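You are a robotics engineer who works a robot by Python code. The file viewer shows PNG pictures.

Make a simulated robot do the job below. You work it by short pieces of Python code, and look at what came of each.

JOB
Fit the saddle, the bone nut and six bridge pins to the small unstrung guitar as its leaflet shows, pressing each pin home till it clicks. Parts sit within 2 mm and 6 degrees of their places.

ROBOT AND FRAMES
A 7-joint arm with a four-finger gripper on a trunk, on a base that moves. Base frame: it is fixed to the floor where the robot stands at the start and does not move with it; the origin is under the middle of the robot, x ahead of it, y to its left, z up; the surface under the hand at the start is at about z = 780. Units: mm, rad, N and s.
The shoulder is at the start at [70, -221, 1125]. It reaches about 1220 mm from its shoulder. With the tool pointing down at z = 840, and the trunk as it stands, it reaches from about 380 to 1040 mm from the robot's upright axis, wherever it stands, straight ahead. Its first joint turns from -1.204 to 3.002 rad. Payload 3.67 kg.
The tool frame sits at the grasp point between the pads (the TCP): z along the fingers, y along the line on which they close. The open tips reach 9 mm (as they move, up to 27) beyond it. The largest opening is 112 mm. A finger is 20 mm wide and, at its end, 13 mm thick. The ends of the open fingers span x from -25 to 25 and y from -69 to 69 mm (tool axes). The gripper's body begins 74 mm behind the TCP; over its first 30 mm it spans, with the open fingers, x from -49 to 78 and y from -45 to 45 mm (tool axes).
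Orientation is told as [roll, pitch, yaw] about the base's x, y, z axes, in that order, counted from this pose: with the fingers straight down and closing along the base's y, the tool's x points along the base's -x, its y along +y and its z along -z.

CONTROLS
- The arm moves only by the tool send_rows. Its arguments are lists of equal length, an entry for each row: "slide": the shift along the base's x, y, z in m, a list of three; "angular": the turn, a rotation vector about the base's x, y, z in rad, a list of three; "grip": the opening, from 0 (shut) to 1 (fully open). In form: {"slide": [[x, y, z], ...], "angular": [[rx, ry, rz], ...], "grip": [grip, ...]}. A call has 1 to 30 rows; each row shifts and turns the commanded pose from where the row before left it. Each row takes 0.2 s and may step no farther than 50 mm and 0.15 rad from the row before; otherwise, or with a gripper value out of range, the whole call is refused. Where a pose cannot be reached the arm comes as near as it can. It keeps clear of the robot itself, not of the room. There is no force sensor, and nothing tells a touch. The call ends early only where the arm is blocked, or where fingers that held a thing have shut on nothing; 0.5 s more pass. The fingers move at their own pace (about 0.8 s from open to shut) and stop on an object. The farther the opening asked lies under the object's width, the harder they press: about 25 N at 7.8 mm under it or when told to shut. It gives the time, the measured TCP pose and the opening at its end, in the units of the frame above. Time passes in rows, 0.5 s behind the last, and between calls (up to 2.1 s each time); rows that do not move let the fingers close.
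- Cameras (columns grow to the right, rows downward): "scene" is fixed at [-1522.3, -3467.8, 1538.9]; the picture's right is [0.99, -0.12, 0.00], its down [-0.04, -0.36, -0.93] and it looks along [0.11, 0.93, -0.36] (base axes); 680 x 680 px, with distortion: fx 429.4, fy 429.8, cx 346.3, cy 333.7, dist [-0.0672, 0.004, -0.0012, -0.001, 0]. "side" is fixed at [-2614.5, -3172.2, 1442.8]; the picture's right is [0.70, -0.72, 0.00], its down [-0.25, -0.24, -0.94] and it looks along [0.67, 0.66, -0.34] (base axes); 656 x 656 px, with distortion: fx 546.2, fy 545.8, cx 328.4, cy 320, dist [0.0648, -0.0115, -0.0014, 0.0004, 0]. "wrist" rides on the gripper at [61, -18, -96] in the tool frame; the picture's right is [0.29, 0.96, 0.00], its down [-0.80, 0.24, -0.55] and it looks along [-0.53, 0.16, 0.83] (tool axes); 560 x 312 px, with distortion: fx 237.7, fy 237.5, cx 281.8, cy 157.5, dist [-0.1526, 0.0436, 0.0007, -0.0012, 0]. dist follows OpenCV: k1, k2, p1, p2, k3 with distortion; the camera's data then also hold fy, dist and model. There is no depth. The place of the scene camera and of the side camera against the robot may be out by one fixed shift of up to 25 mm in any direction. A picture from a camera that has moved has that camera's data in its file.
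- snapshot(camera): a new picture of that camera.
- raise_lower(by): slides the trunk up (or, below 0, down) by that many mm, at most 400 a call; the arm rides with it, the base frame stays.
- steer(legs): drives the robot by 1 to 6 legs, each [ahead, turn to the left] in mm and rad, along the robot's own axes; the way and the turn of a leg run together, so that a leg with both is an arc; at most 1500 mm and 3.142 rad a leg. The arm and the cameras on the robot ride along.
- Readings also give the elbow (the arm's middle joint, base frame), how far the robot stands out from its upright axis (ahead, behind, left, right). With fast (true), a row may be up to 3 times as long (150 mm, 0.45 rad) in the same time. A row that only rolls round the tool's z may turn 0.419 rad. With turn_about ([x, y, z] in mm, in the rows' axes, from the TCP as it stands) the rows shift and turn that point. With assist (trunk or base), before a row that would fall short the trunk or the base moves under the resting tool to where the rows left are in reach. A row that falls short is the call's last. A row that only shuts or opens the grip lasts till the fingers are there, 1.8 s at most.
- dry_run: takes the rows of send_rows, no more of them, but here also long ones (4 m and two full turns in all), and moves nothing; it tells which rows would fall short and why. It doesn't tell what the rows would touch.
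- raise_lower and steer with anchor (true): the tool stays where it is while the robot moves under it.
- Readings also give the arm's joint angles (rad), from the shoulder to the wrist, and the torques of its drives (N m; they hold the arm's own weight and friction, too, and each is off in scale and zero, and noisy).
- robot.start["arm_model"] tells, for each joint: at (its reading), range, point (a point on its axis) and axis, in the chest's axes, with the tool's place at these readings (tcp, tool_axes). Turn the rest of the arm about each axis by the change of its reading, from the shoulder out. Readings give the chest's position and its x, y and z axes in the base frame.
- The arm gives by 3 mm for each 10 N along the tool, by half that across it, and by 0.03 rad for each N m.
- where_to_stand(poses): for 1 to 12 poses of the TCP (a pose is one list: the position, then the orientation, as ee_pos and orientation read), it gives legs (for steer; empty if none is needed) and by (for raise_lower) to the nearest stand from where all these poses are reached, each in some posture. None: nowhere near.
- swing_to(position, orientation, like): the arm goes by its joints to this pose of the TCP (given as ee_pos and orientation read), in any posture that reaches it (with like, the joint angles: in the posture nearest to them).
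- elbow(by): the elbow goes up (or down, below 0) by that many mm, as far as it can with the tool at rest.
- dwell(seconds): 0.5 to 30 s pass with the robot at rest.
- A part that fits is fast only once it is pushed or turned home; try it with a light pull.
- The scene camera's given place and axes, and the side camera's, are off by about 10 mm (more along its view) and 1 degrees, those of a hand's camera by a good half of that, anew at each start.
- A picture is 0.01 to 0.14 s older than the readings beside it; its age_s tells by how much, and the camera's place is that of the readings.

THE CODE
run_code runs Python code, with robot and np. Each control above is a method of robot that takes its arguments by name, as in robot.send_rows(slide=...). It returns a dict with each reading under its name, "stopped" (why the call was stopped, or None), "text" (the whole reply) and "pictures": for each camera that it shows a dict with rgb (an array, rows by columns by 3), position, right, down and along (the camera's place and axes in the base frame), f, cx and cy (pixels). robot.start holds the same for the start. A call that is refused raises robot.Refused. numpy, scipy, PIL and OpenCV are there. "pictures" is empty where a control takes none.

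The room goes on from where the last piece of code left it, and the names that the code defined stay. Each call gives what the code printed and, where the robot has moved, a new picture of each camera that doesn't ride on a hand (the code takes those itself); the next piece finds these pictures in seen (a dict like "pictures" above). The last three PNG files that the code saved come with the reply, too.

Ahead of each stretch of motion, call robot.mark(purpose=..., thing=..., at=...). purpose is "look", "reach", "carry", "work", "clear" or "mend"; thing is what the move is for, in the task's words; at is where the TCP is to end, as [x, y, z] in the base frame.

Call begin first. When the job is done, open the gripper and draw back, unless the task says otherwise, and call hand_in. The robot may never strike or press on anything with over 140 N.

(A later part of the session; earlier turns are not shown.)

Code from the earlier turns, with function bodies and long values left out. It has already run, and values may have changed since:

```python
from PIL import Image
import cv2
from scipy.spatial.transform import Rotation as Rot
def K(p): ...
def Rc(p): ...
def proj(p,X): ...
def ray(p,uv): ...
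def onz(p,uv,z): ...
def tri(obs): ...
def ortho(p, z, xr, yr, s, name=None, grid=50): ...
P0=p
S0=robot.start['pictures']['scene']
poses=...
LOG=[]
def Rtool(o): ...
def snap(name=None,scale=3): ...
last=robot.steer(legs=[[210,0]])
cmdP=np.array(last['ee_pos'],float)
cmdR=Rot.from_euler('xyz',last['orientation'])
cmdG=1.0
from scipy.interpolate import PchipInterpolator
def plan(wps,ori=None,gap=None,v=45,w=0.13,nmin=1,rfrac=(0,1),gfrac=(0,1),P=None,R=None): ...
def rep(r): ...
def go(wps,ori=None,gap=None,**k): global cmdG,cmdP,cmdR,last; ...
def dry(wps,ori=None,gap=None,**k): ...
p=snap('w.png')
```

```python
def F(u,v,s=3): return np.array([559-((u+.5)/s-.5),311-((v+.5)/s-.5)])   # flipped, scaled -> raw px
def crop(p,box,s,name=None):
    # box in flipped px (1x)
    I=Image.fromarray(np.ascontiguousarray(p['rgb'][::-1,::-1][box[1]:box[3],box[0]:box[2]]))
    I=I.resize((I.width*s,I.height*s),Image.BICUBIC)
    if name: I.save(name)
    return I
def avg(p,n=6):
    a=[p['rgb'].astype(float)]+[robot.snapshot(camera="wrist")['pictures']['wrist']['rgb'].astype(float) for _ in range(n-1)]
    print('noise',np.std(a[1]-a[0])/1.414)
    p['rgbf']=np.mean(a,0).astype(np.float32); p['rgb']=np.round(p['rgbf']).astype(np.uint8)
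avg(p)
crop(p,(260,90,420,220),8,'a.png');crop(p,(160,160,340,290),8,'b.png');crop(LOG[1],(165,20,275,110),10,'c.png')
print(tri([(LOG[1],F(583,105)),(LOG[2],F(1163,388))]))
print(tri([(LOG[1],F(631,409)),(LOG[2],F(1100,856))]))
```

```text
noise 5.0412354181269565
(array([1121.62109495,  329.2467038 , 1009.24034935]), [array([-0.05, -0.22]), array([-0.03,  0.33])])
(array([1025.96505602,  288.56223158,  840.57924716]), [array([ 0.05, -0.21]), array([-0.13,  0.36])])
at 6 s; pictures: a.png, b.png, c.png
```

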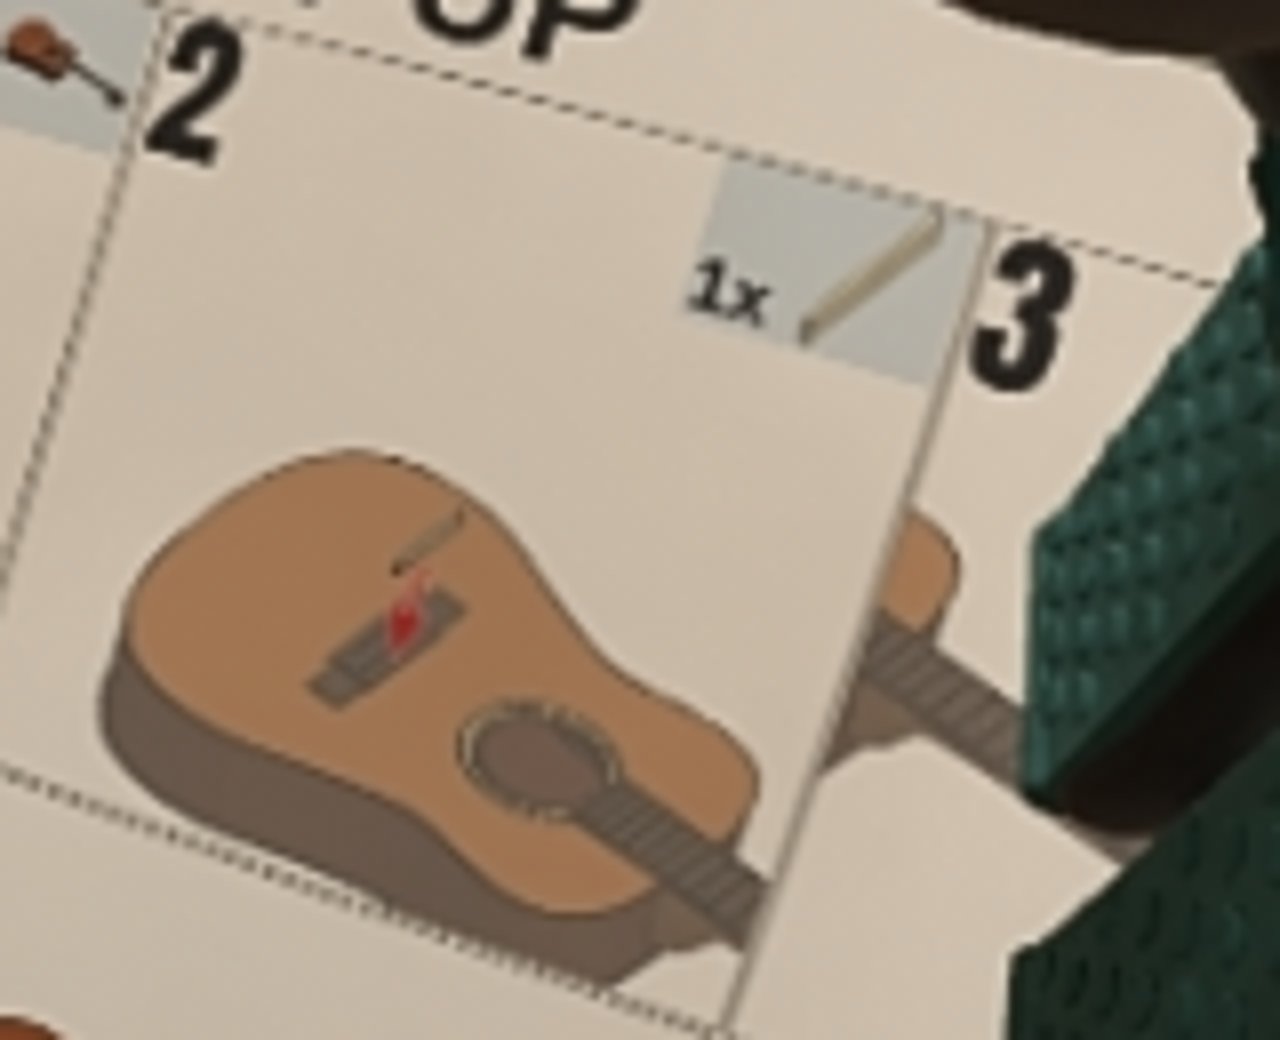

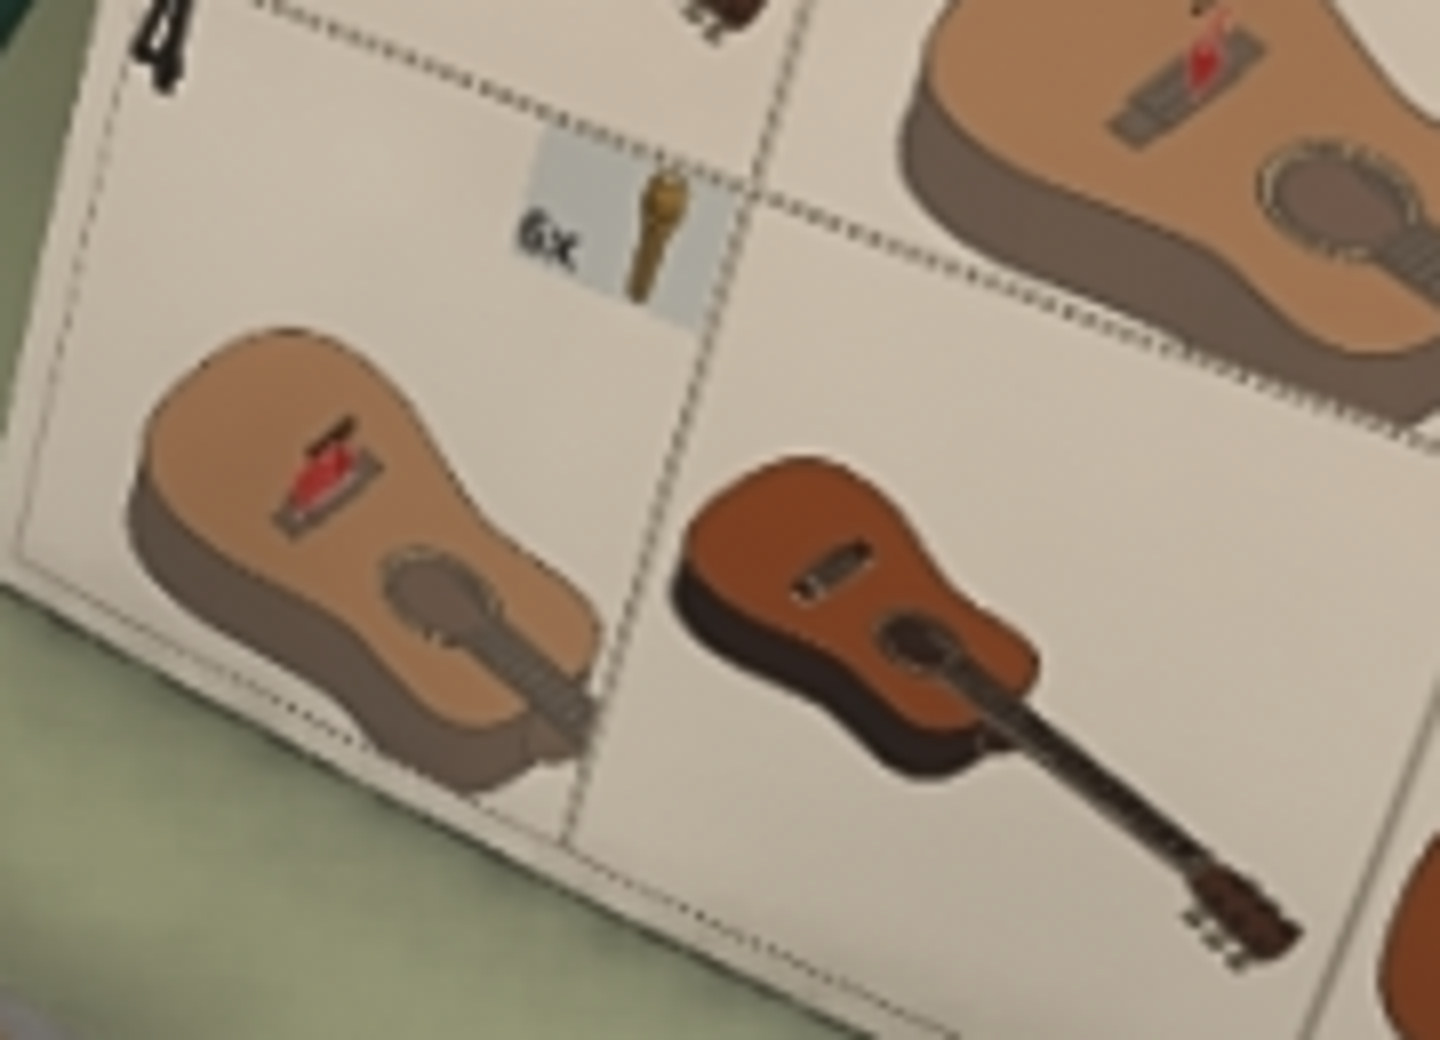

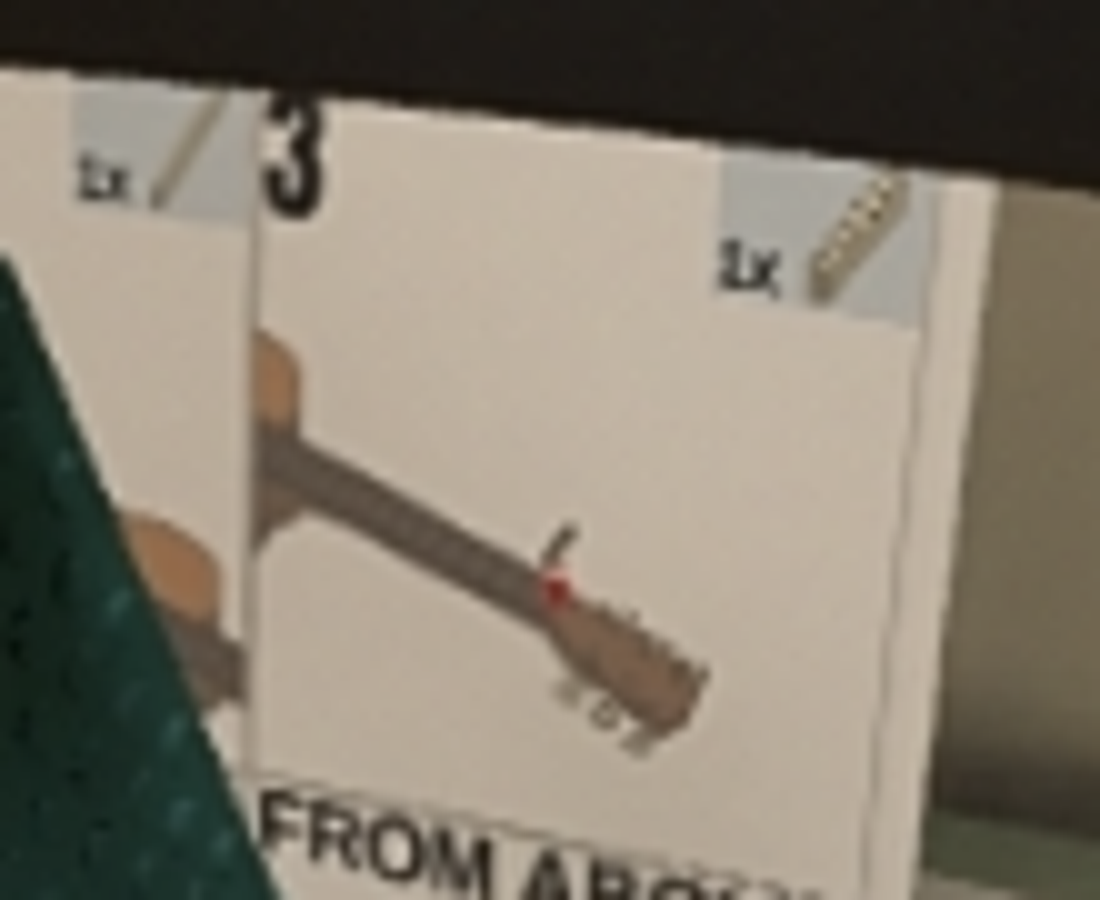

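```python
robot.mark(purpose="reach",thing="saddle",at=[1035,215,1040])
go([1035,215,1040],[0,-0.3,-0.1])
p=snap();avg(p,8)
crop(p,(0,0,560,312),3,'w.png');crop(p,(180,80,340,220),8,'a.png')
dry([1050,-110,920],[0,0,-0.9])
```

```text
t 8.0 pos [1036.3, 214.9, 1036.4] ori [-0.001, -0.293, -0.098] gap 111.8 stopped None | err [ 1.3 -0.1 -3.6] tau [50.7, 10.84, 13.77, -8.95, 0.07, 0.01, -0.22]
pic 3
noise 2.1147666566047723
10 every row is in reach
at 8 s; pictures: scene, side, w.png, a.png
```

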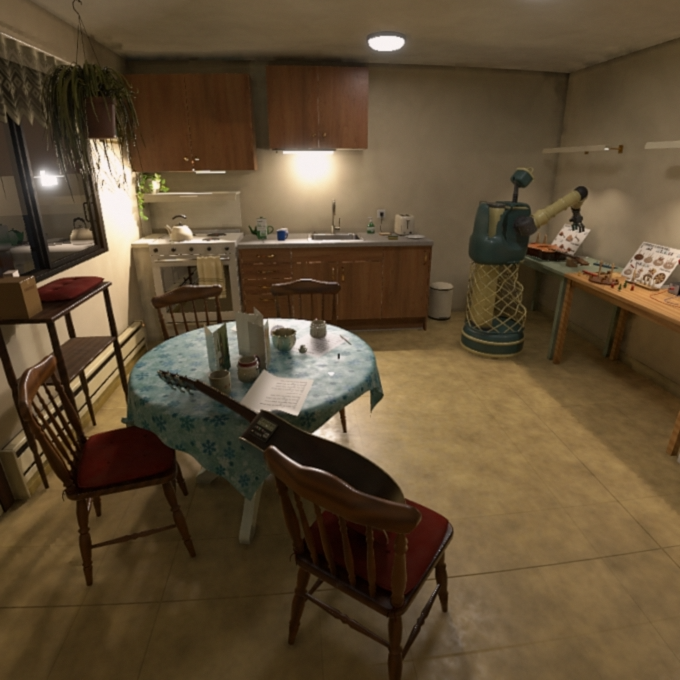

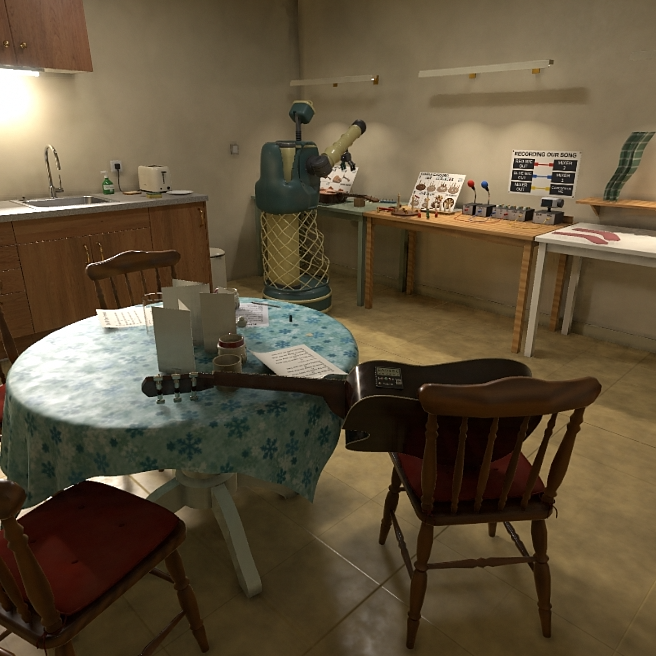

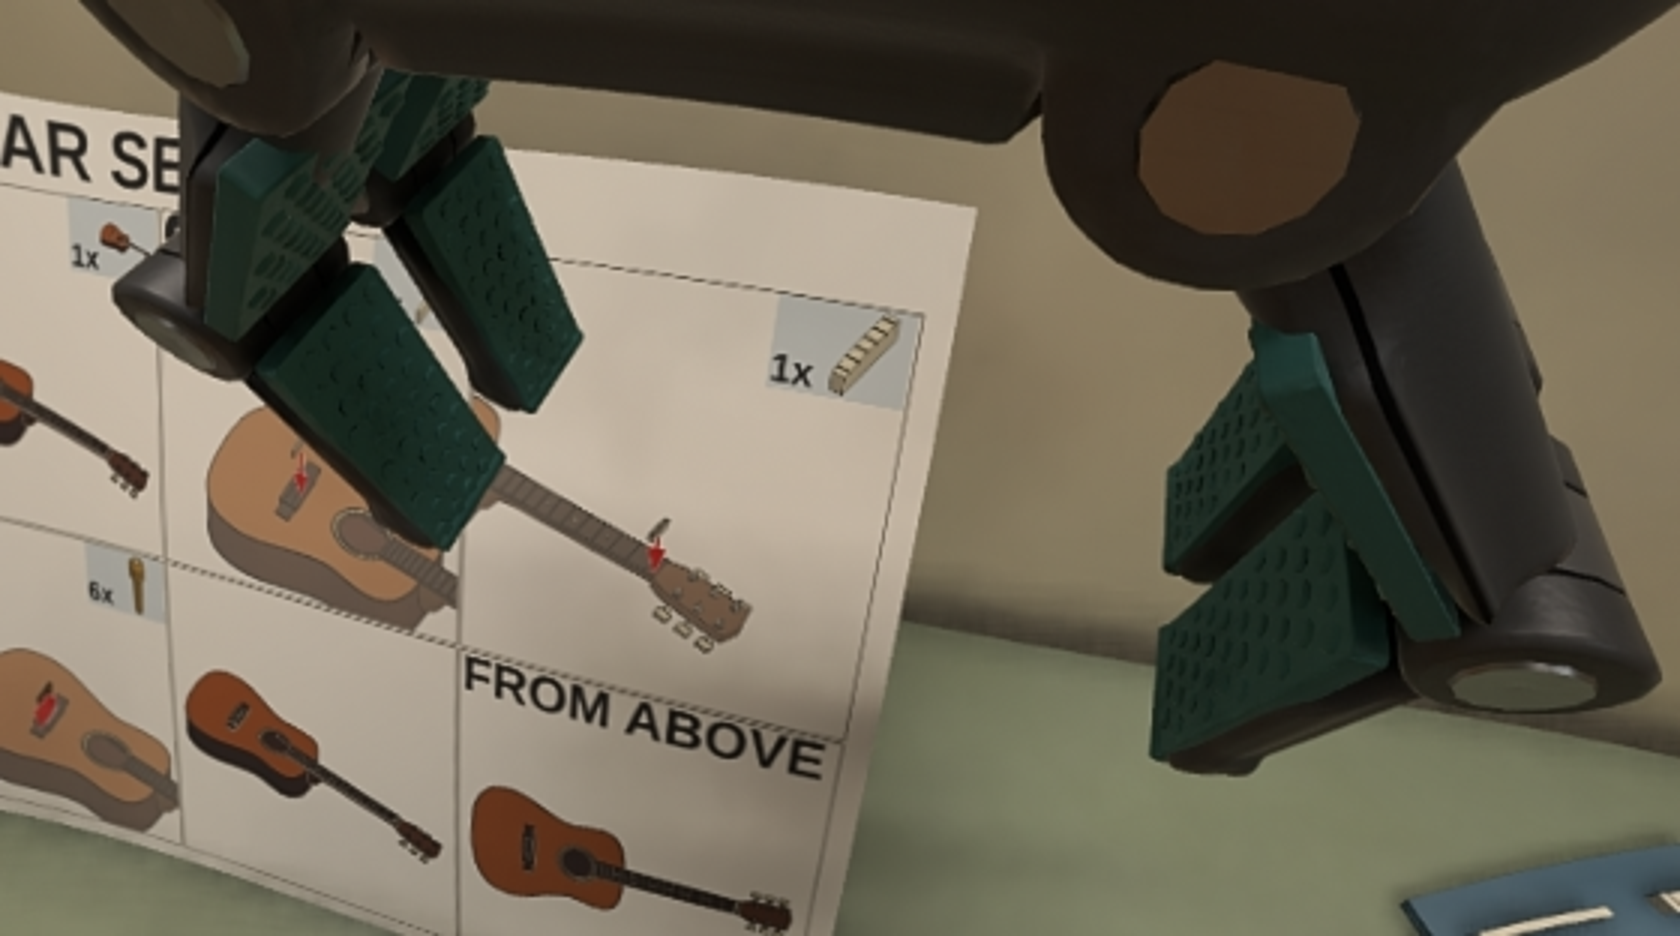

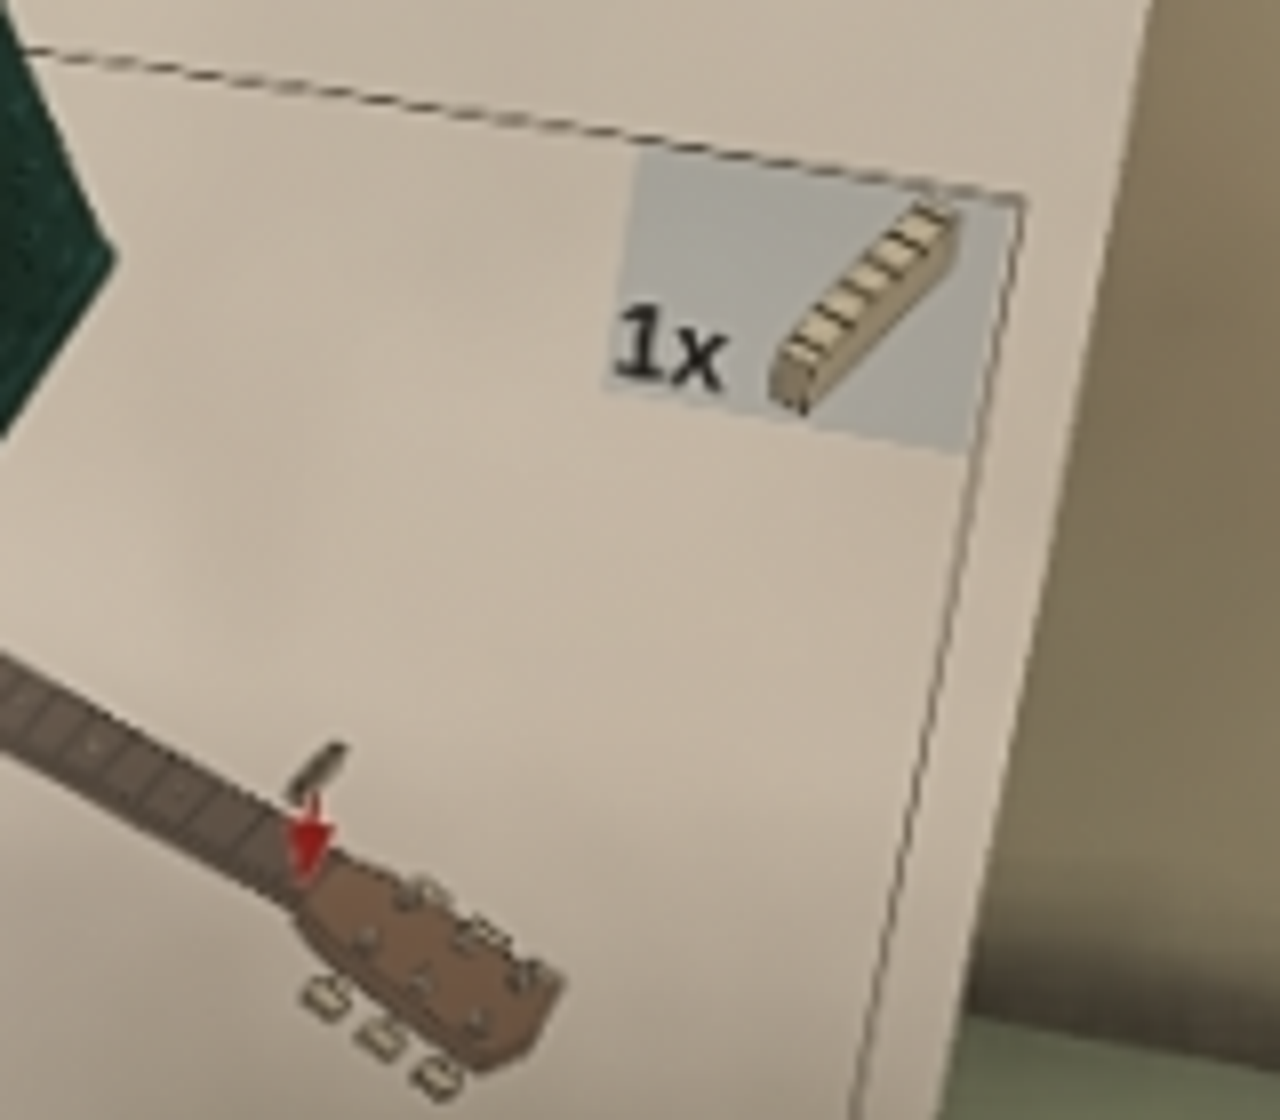

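```python
robot.mark(purpose="reach",thing="saddle",at=[1075,-135,900])
go([1075,-135,900],[0,0,-0.75],gap=100)
print(last['text'])
p=snap();avg(p,8)
crop(p,(0,0,560,312),3,'w.png')
ortho(p,795,(980,1230),(-360,-40),4,'o0.png',grid=20)
```

```text
t 11.1 pos [1079.1, -135.5, 899.5] ori [0.006, -0.001, -0.747] gap 100.6 stopped None | err [ 4.1 -0.5 -0.5] tau [52.87, -2.13, 15.4, -5.99, 0.44, -0.09, -0.06]
time_s: 11.1
ee_pos: [1079.1, -135.5, 899.5]
orientation: [0.006, -0.001, -0.747]
finger_gap: 100.6
joint angles: [2.018, 0.424, 0.815, 1.433, -1.038, -1.121, 1.478]
joint torques: [52.87, -2.13, 15.4, -5.99, 0.44, -0.09, -0.06]
elbow: [729.6, -408.8, 1315.1]
joints allow a turn about the tool's z of: [2.443, -4.538]
trunk travel left (down, up): [-573.0, 267.0]
robot x, y, heading: [207.7, -0.9, 0.008]
stands out: [935.0, 280.0, 300.0, 510.0]
chest position: [207.4, -0.1, 1125.7]
chest axes: [[1.0, 0.0048, -0.0002], [-0.0048, 1.0, 0.0004], [0.0002, -0.0004, 1.0]]
pic 4
noise 1.2232791795997304
at 11 s; pictures: scene, side, w.png, o0.png
```

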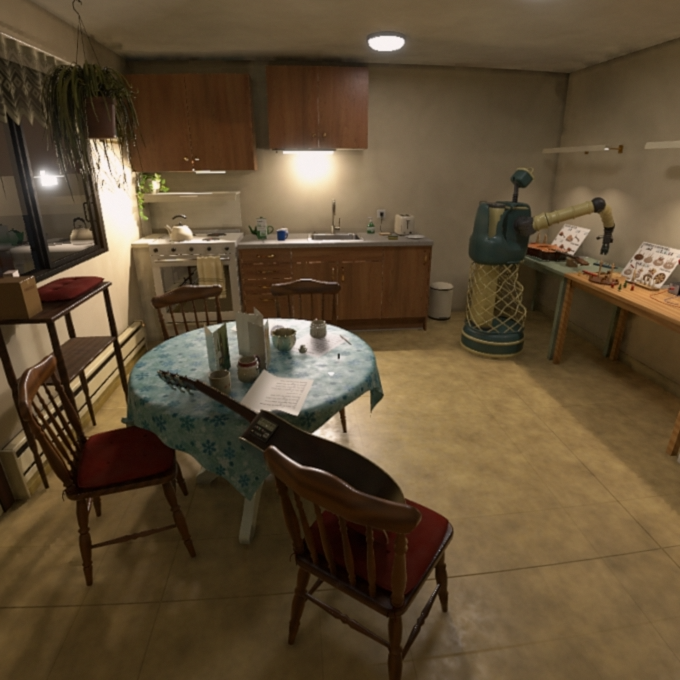

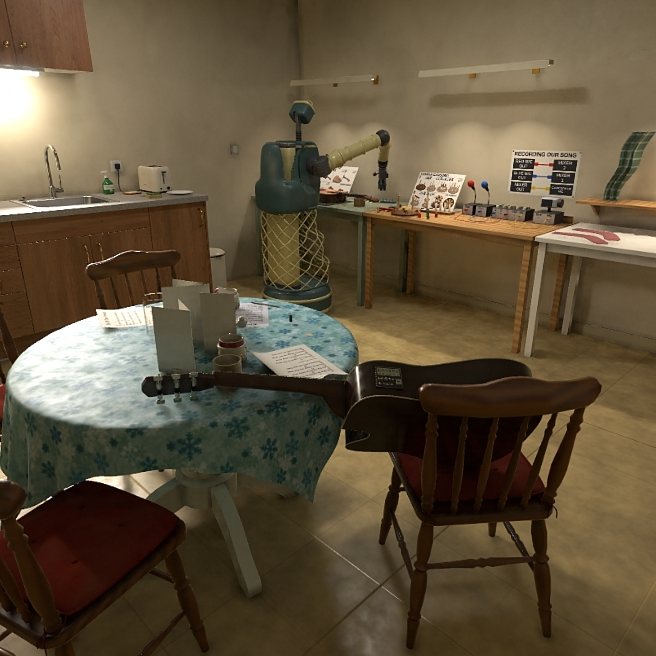

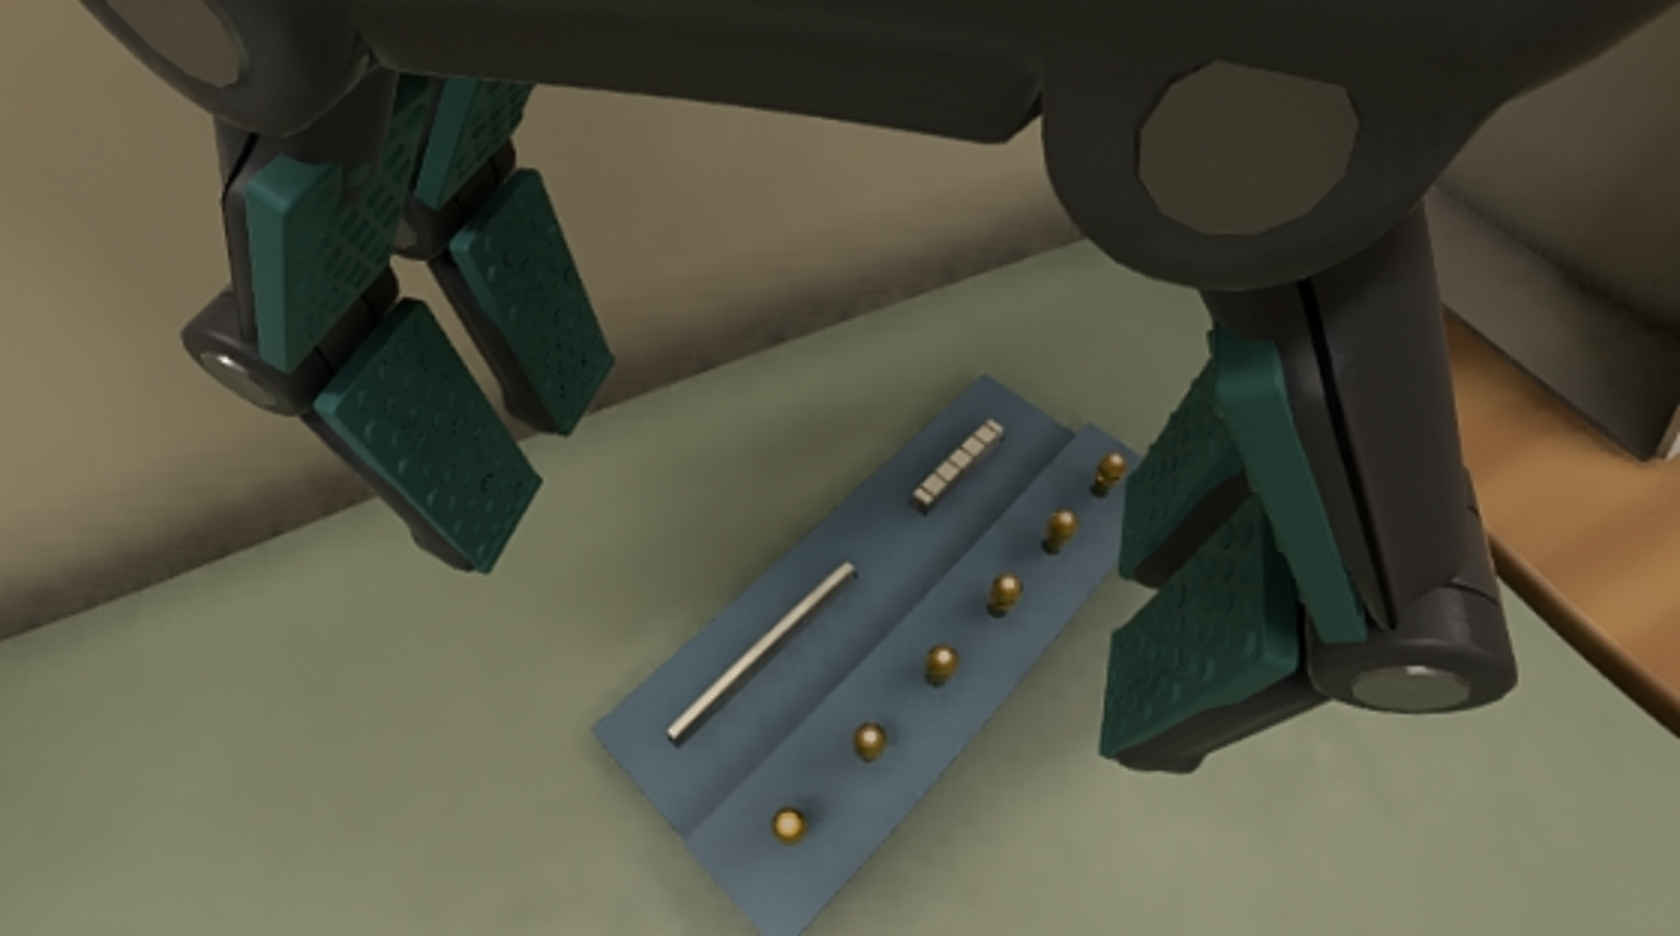

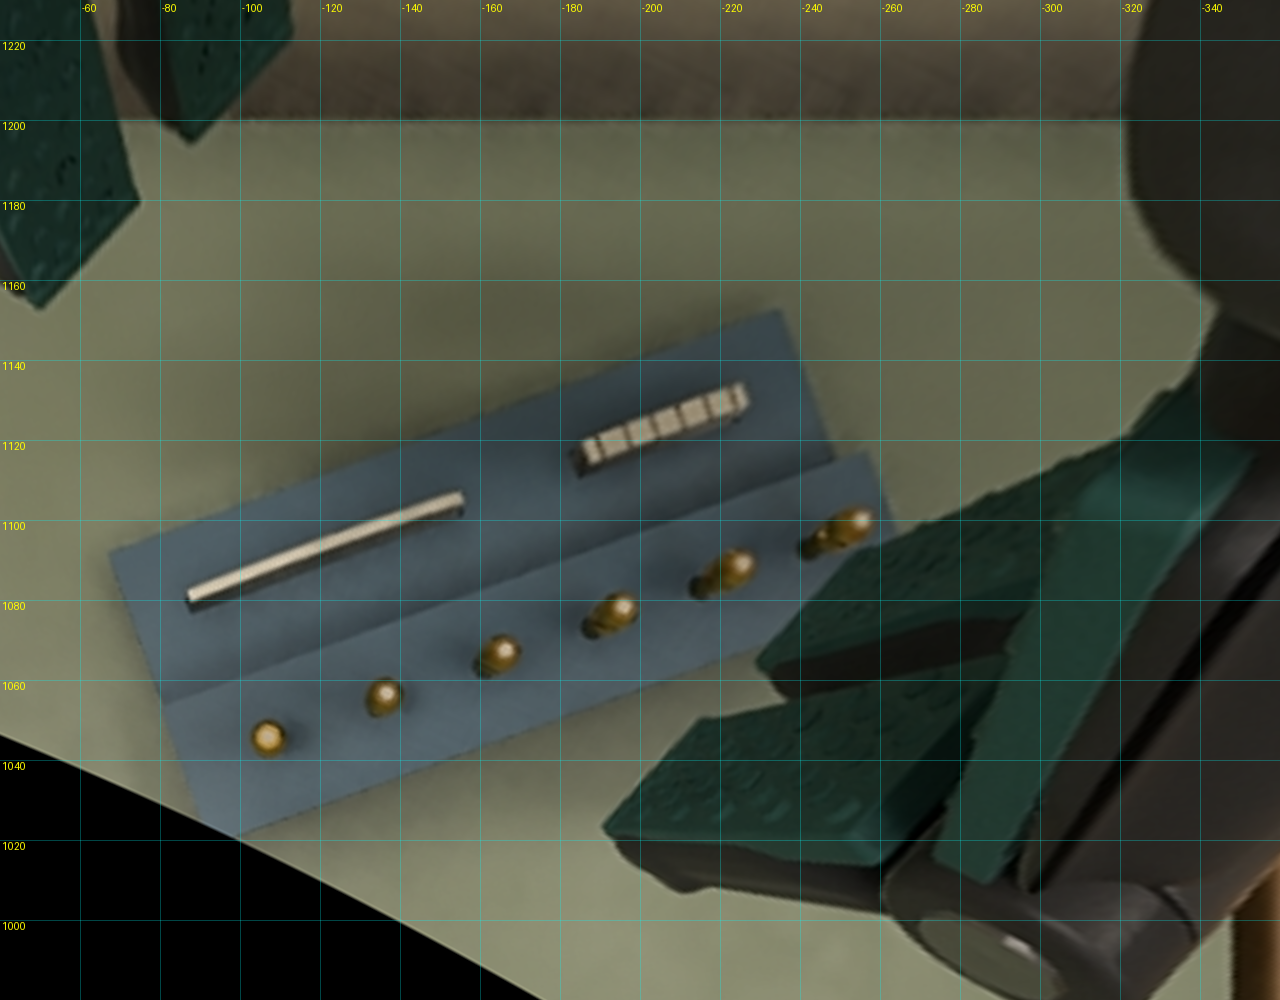

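```python
for q in LOG:
    Rt=Rtool(q['ori']); print(q['id'],np.round(Rt.T@(q['position']-q['ee']),2),np.round(Rc(q)@Rt,4).tolist())
crop(LOG[2],(110,80,210,195),12,'a.png');crop(LOG[3],(370,140,470,270),10,'b.png');crop(LOG[4],(120,90,220,200),12,'c.png')
q=robot.snapshot(camera="wrist")['pictures']['wrist'];print(q['position'],LOG[4]['position'])
```

```text
0 [ 58.92 -17.74 -96.58] [[0.2867, 0.958, 0.0004], [-0.798, 0.2391, -0.5533], [-0.5301, 0.1584, 0.833]]
1 [ 59.2  -18.6  -95.54] [[0.2898, 0.9571, -0.0008], [-0.7964, 0.2408, -0.5548], [-0.5309, 0.1615, 0.832]]
2 [ 60.56 -17.6  -94.6 ] [[0.2871, 0.9579, 0.0008], [-0.797, 0.2395, -0.5544], [-0.5312, 0.1586, 0.8321]]
3 [ 59.99 -17.51 -95.79] [[0.2866, 0.9581, 0.0007], [-0.7971, 0.2389, -0.5547], [-0.5316, 0.1583, 0.8321]]
4 [ 59.32 -19.15 -95.98] [[0.2879, 0.9576, -0.0001], [-0.7982, 0.2399, -0.5525], [-0.529, 0.1592, 0.8335]]
[1022.1 -109.6  995.3] [1022.1 -109.6  995.3]
at 11 s; pictures: a.png, b.png, c.png
```

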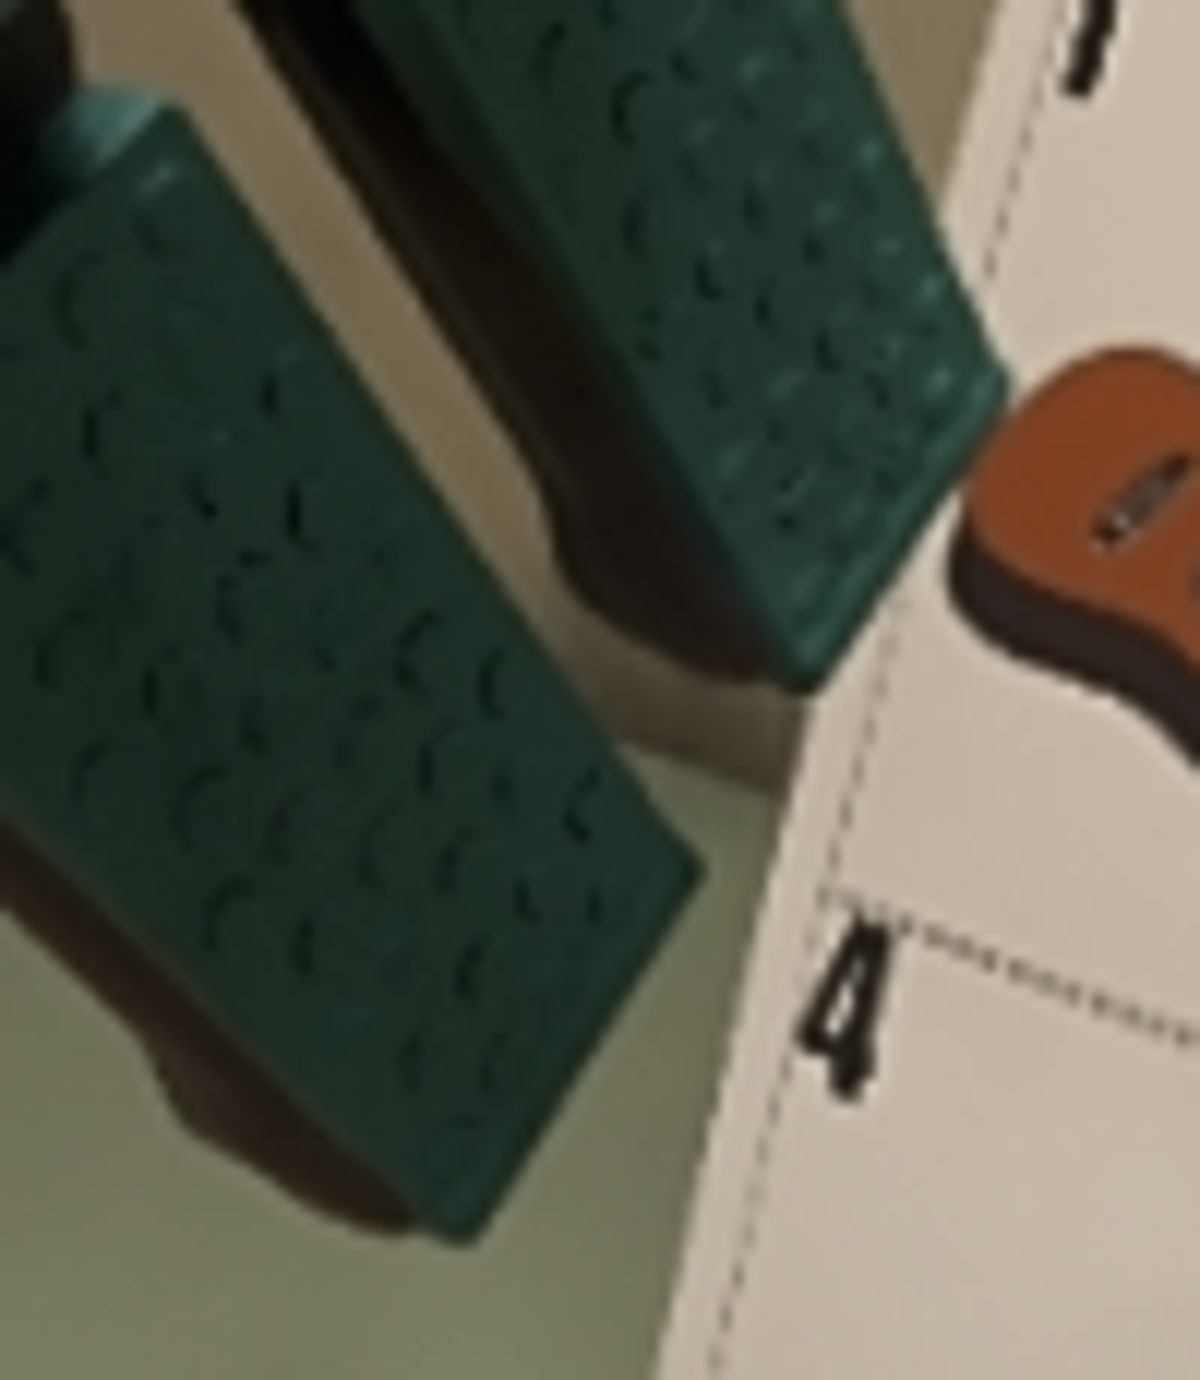

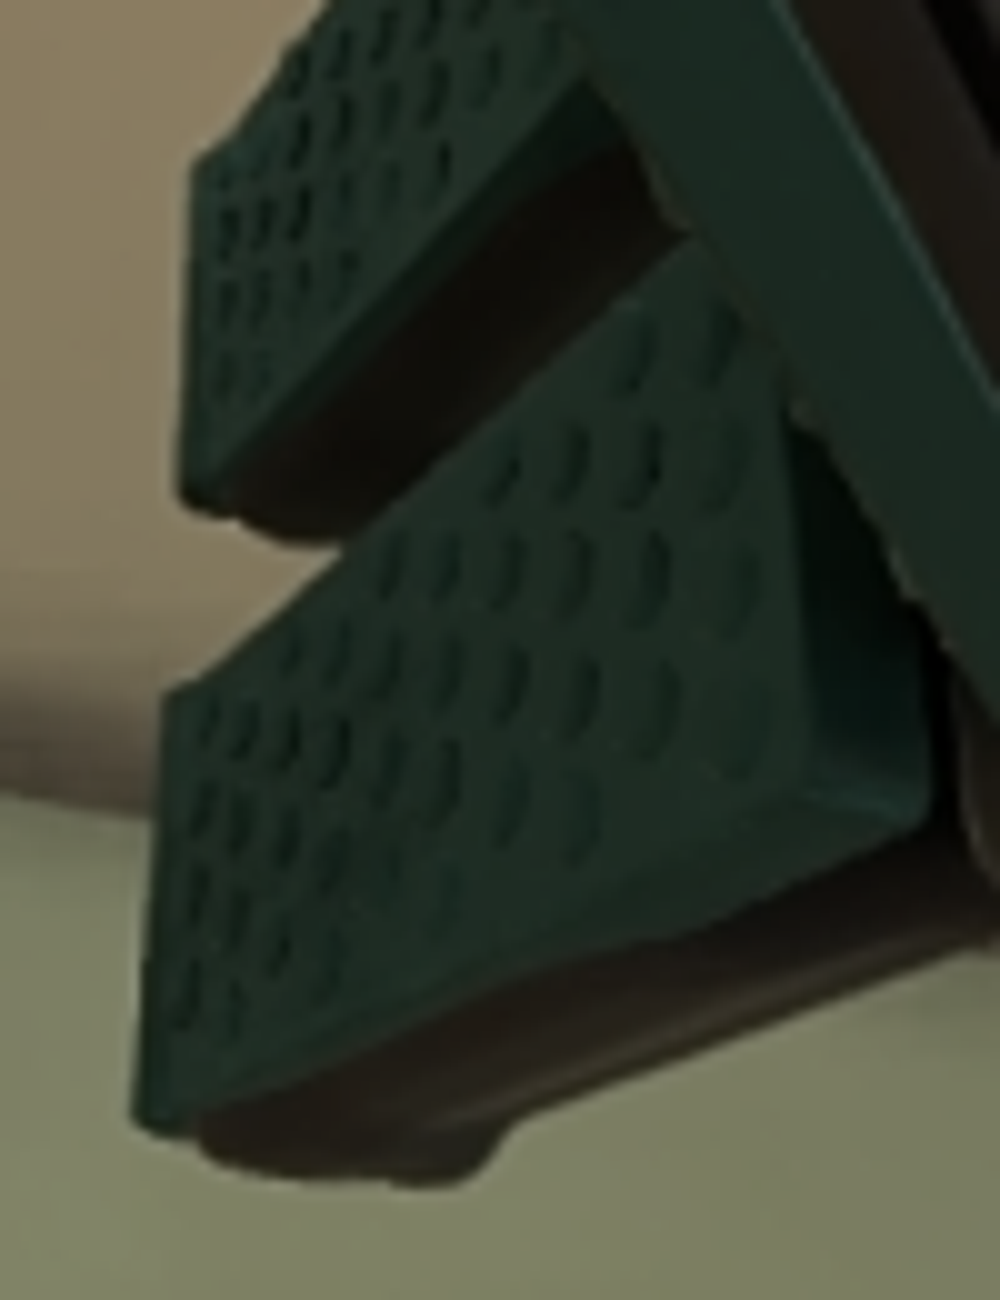

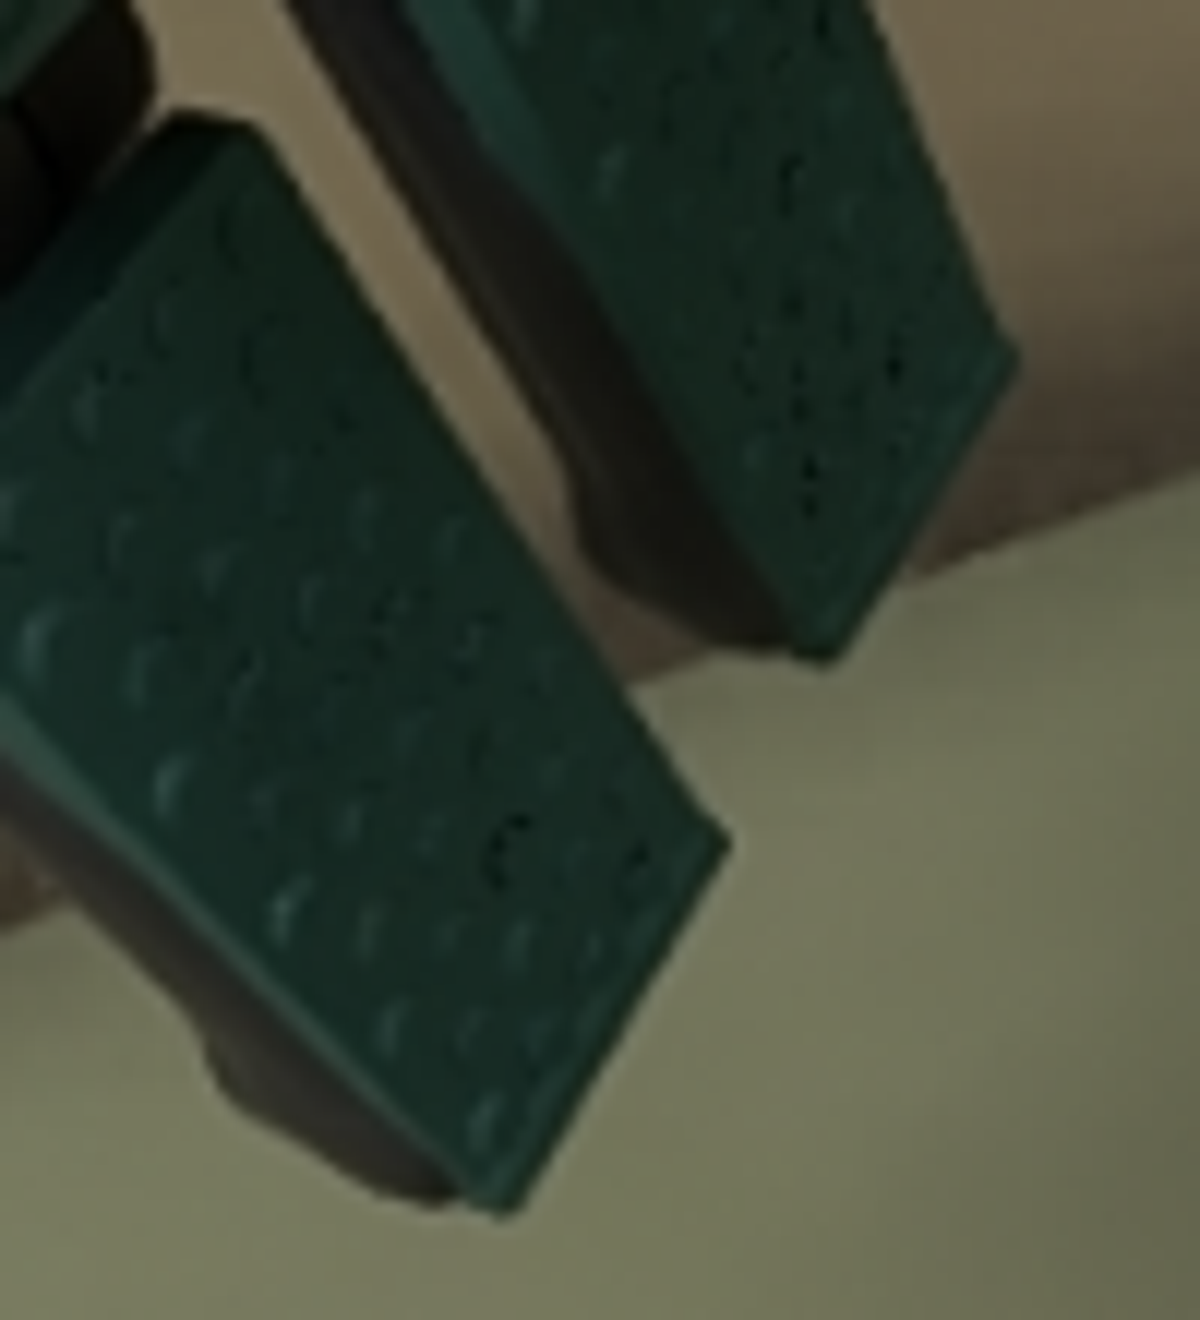

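```python
from scipy.optimize import least_squares
def C(box,s,u,v): return np.array([559-(box[0]+(u+.5)/s-.5),311-(box[1]+(v+.5)/s-.5)])
M0=Rot.from_matrix([Rc(q)@Rtool(q['ori']) for q in LOG]).mean().as_matrix()
T0=np.array([59.6,-18.1,-95.7])
def camT(d):
    M=Rot.from_rotvec(d[3:6]).as_matrix()@M0
    return dict(position=T0+d[:3],right=M[0],down=M[1],along=M[2],f=237.7,fy=237.5,cx=281.8,cy=157.5,dist=P0['dist'])
tipL=[C((110,80),12,472,1250),C((110,80),12,708,868),C((110,80),12,815,697),C((110,80),12,1015,380)]
tipR=[C((370,140),10,130,1125),C((370,140),10,165,695),C((370,140),10,177,505),C((370,140),10,193,165)]
c=camT(np.zeros(6))
for t,y in((tipL,55.9),(tipR,-55.9)):
    pass
for t in (tipL,tipR):
    for uv in t:
        d=ray(c,uv); y=55.9*np.sign(d[1]); print(np.round(c['position']+d*(y-c['position'][1])/d[1],1))
def res(x):
    c=camT(x[:6]); a,b=x[6:8]
    X=np.array([[xx,s*55.9,9] for s in(1,-1) for xx in(a,b,-b,-a)])
    return (proj(c,X)-np.array(tipL+tipR)).ravel()
s=least_squares(res,[0,0,0,0,0,0,24,6]);print(np.round(s.x,4),np.round(s.fun,2))
print(np.sqrt(np.diag(np.linalg.inv(s.jac.T@s.jac)))*.3)
```

```text
[30.9 55.9  4.3]
[11.4 55.9  4.2]
[ 1.7 55.9  4. ]
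[-18.   55.9   3.4]
[ 29.4 -55.9   7.3]
[  9.3 -55.9   7.2]
[ -0.9 -55.9   7.2]
[-21.5 -55.9   7.2]
[-6.99940e+00 -8.27300e-01  3.24610e+00 -1.32000e-02 -2.70000e-03
 -7.10000e-03  2.47368e+01  4.90790e+00] [-0.13 -0.19  0.01  0.22  0.    0.28  0.12 -0.27 -0.01 -0.17  0.01  0.13
  0.02  0.1  -0.01 -0.11]
[0.63144859 0.77594484 0.38010429 0.00597606 0.00549499 0.00147343
 0.10546003 0.08329592]
at 11 s; pictures: none, as the robot has not moved
```

```python
DEL=s.x[:6].copy()
def hand(p):
    R=Rot.from_matrix(Rc(p).T@M0).as_matrix(); return p['position']-R@T0,R
def cal(p,d=None):
    d=DEL if d is None else d
    t,R=hand(p); c=camT(d); M=Rc(c)@R.T
    q=dict(p); q.update(position=t+R@c['position'],right=M[0],down=M[1],along=M[2]); return q
def gray(p):
    if 'gray' not in p: p['gray']=p.get('rgbf',p['rgb'].astype(np.float32)).mean(2).astype(np.float32)
    return p['gray']
def patch(p,X,U,V,h,st):
    g=np.arange(-h,h+st/2,st); G=X+g[None,:,None]*U+g[:,None,None]*V
    uv=proj(cal(p),G).astype(np.float32)
    return cv2.remap(gray(p),uv[...,0],uv[...,1],cv2.INTER_CUBIC),uv
def match(pa,pb,X,U,V,h,sr,st=0.4,blur=1.0):
    A,ua=patch(pa,X,U,V,h,st);B,ub=patch(pb,X,U,V,h+sr,st)
    for u in(ua,ub):
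        if u[...,0].min()<0 or u[...,1].min()<0 or u[...,0].max()>559 or u[...,1].max()>311: return None,0
    A=cv2.GaussianBlur(A,(0,0),blur/st);B=cv2.GaussianBlur(B,(0,0),blur/st)
    m=cv2.matchTemplate(B,A,cv2.TM_CCOEFF_NORMED); i,j=np.unravel_index(m.argmax(),m.shape)
    if min(i,j)==0 or i==m.shape[0]-1 or j==m.shape[1]-1: return None,0
    g=np.array([(m[i,j+1]-m[i,j-1])/2,(m[i+1,j]-m[i-1,j])/2]);hxy=(m[i+1,j+1]+m[i-1,j-1]-m[i+1,j-1]-m[i-1,j+1])/4
    H=np.array([[m[i,j+1]+m[i,j-1]-2*m[i,j],hxy],[hxy,m[i+1,j]+m[i-1,j]-2*m[i,j]]]);o=-np.linalg.solve(H,g)
    du=(j+o[0]-(m.shape[1]-1)/2)*st;dv=(i+o[1]-(m.shape[0]-1)/2)*st
    return proj(cal(pb),X+du*U+dv*V),m.max()
for q in LOG: print(q['id'],np.round(hand(q)[0],1),q['ee'])
A=tri([(cal(LOG[1]),F(583,105)),(cal(LOG[2]),F(1163,388))])[0];B=tri([(cal(LOG[1]),F(631,409)),(cal(LOG[2]),F(1100,856))])[0]
U=np.array([0,-1.,0]);V=(B-A)*[1,0,1];V/=np.linalg.norm(V);N=np.cross(U,V)
def onp(p,uv,O,N):
    d=ray(p,uv);return p['position']+d*((O-p['position'])@N)/(d@N)
TR={}
for nm,src,uv,others in [('hole',3,(577,862),[1,2]),('FR',3,(500,680),[1,2]),('VE',3,(795,757),[1,2]),('head',3,(765,913),[1]),('1x',3,(790,372),[1]),('arrow',3,(657,550),[1]),('head3',3,(705,612),[1]),('head5',3,(418,840),[2]),('hole5',3,(272,740),[2]),('6x',3,(105,590),[2]),('1x1',3,(90,255),[2]),('head1',3,(128,472),[2]),('AR',3,(50,148),[2]),('red2',3,(300,482),[2]),('red4',3,(48,708),[2]),('AB',3,(665,722),[1])]:
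    X=onp(cal(LOG[src]),F(*uv),A,N);tr={src:F(*uv)}
    for o in others:
        u,sc=match(LOG[src],LOG[o],X,U,V,12,6); print(nm,o,round(float(sc),3),None if u is None else np.round(u-proj(cal(LOG[o]),X),2))
        if sc>0.9: tr[o]=u
    if len(tr)>1: TR['L'+nm]=tr
ortho(cal(LOG[0]),864,(690,870),(0,380),4,'a.png',grid=20);ortho(cal(LOG[1]),864,(690,870),(0,380),4,'b.png',grid=20)
```

```text
0 [ 630.5   80.  1133.1] [ 629.9   79.7 1132.3]
1 [ 837.7   83.5 1133.2] [ 837.3   83.7 1133.3]
2 [ 930.7  399.4 1059.3] [ 931.2  399.  1060.6]
3 [1036.   215.4 1036.5] [1036.3  214.9 1036.4]
4 [1078.5 -136.3  899.7] [1079.1 -135.5  899.5]
hole 1 0.985 [-0.67 -0.98]
hole 2 0.983 [-2.06 -0.14]
FR 1 0.925 [-0.83 -1.49]
FR 2 0.989 [-1.56 -0.47]
VE 1 0.943 [-0.3  -0.98]
VE 2 0.984 [-2.24 -0.06]
head 1 0.0 None
1x 1 0.981 [-0.14 -1.97]
arrow 1 0.992 [-0.51 -1.57]
head3 1 0.976 [-0.31 -1.36]
head5 2 0.997 [-1.82 -0.36]
hole5 2 0.988 [-0.78 -0.55]
6x 2 0.994 [ 0.21 -0.71]
1x1 2 0.884 [ 1.2  -0.73]
head1 2 0.997 [ 0.37 -0.82]
AR 2 0.991 [ 1.55 -0.67]
red2 2 0.808 [-0.34 -0.74]
red4 2 0.986 [ 0.14 -0.72]
AB 1 0.945 [-0.55 -1.22]
at 11 s; pictures: a.png, b.png
```

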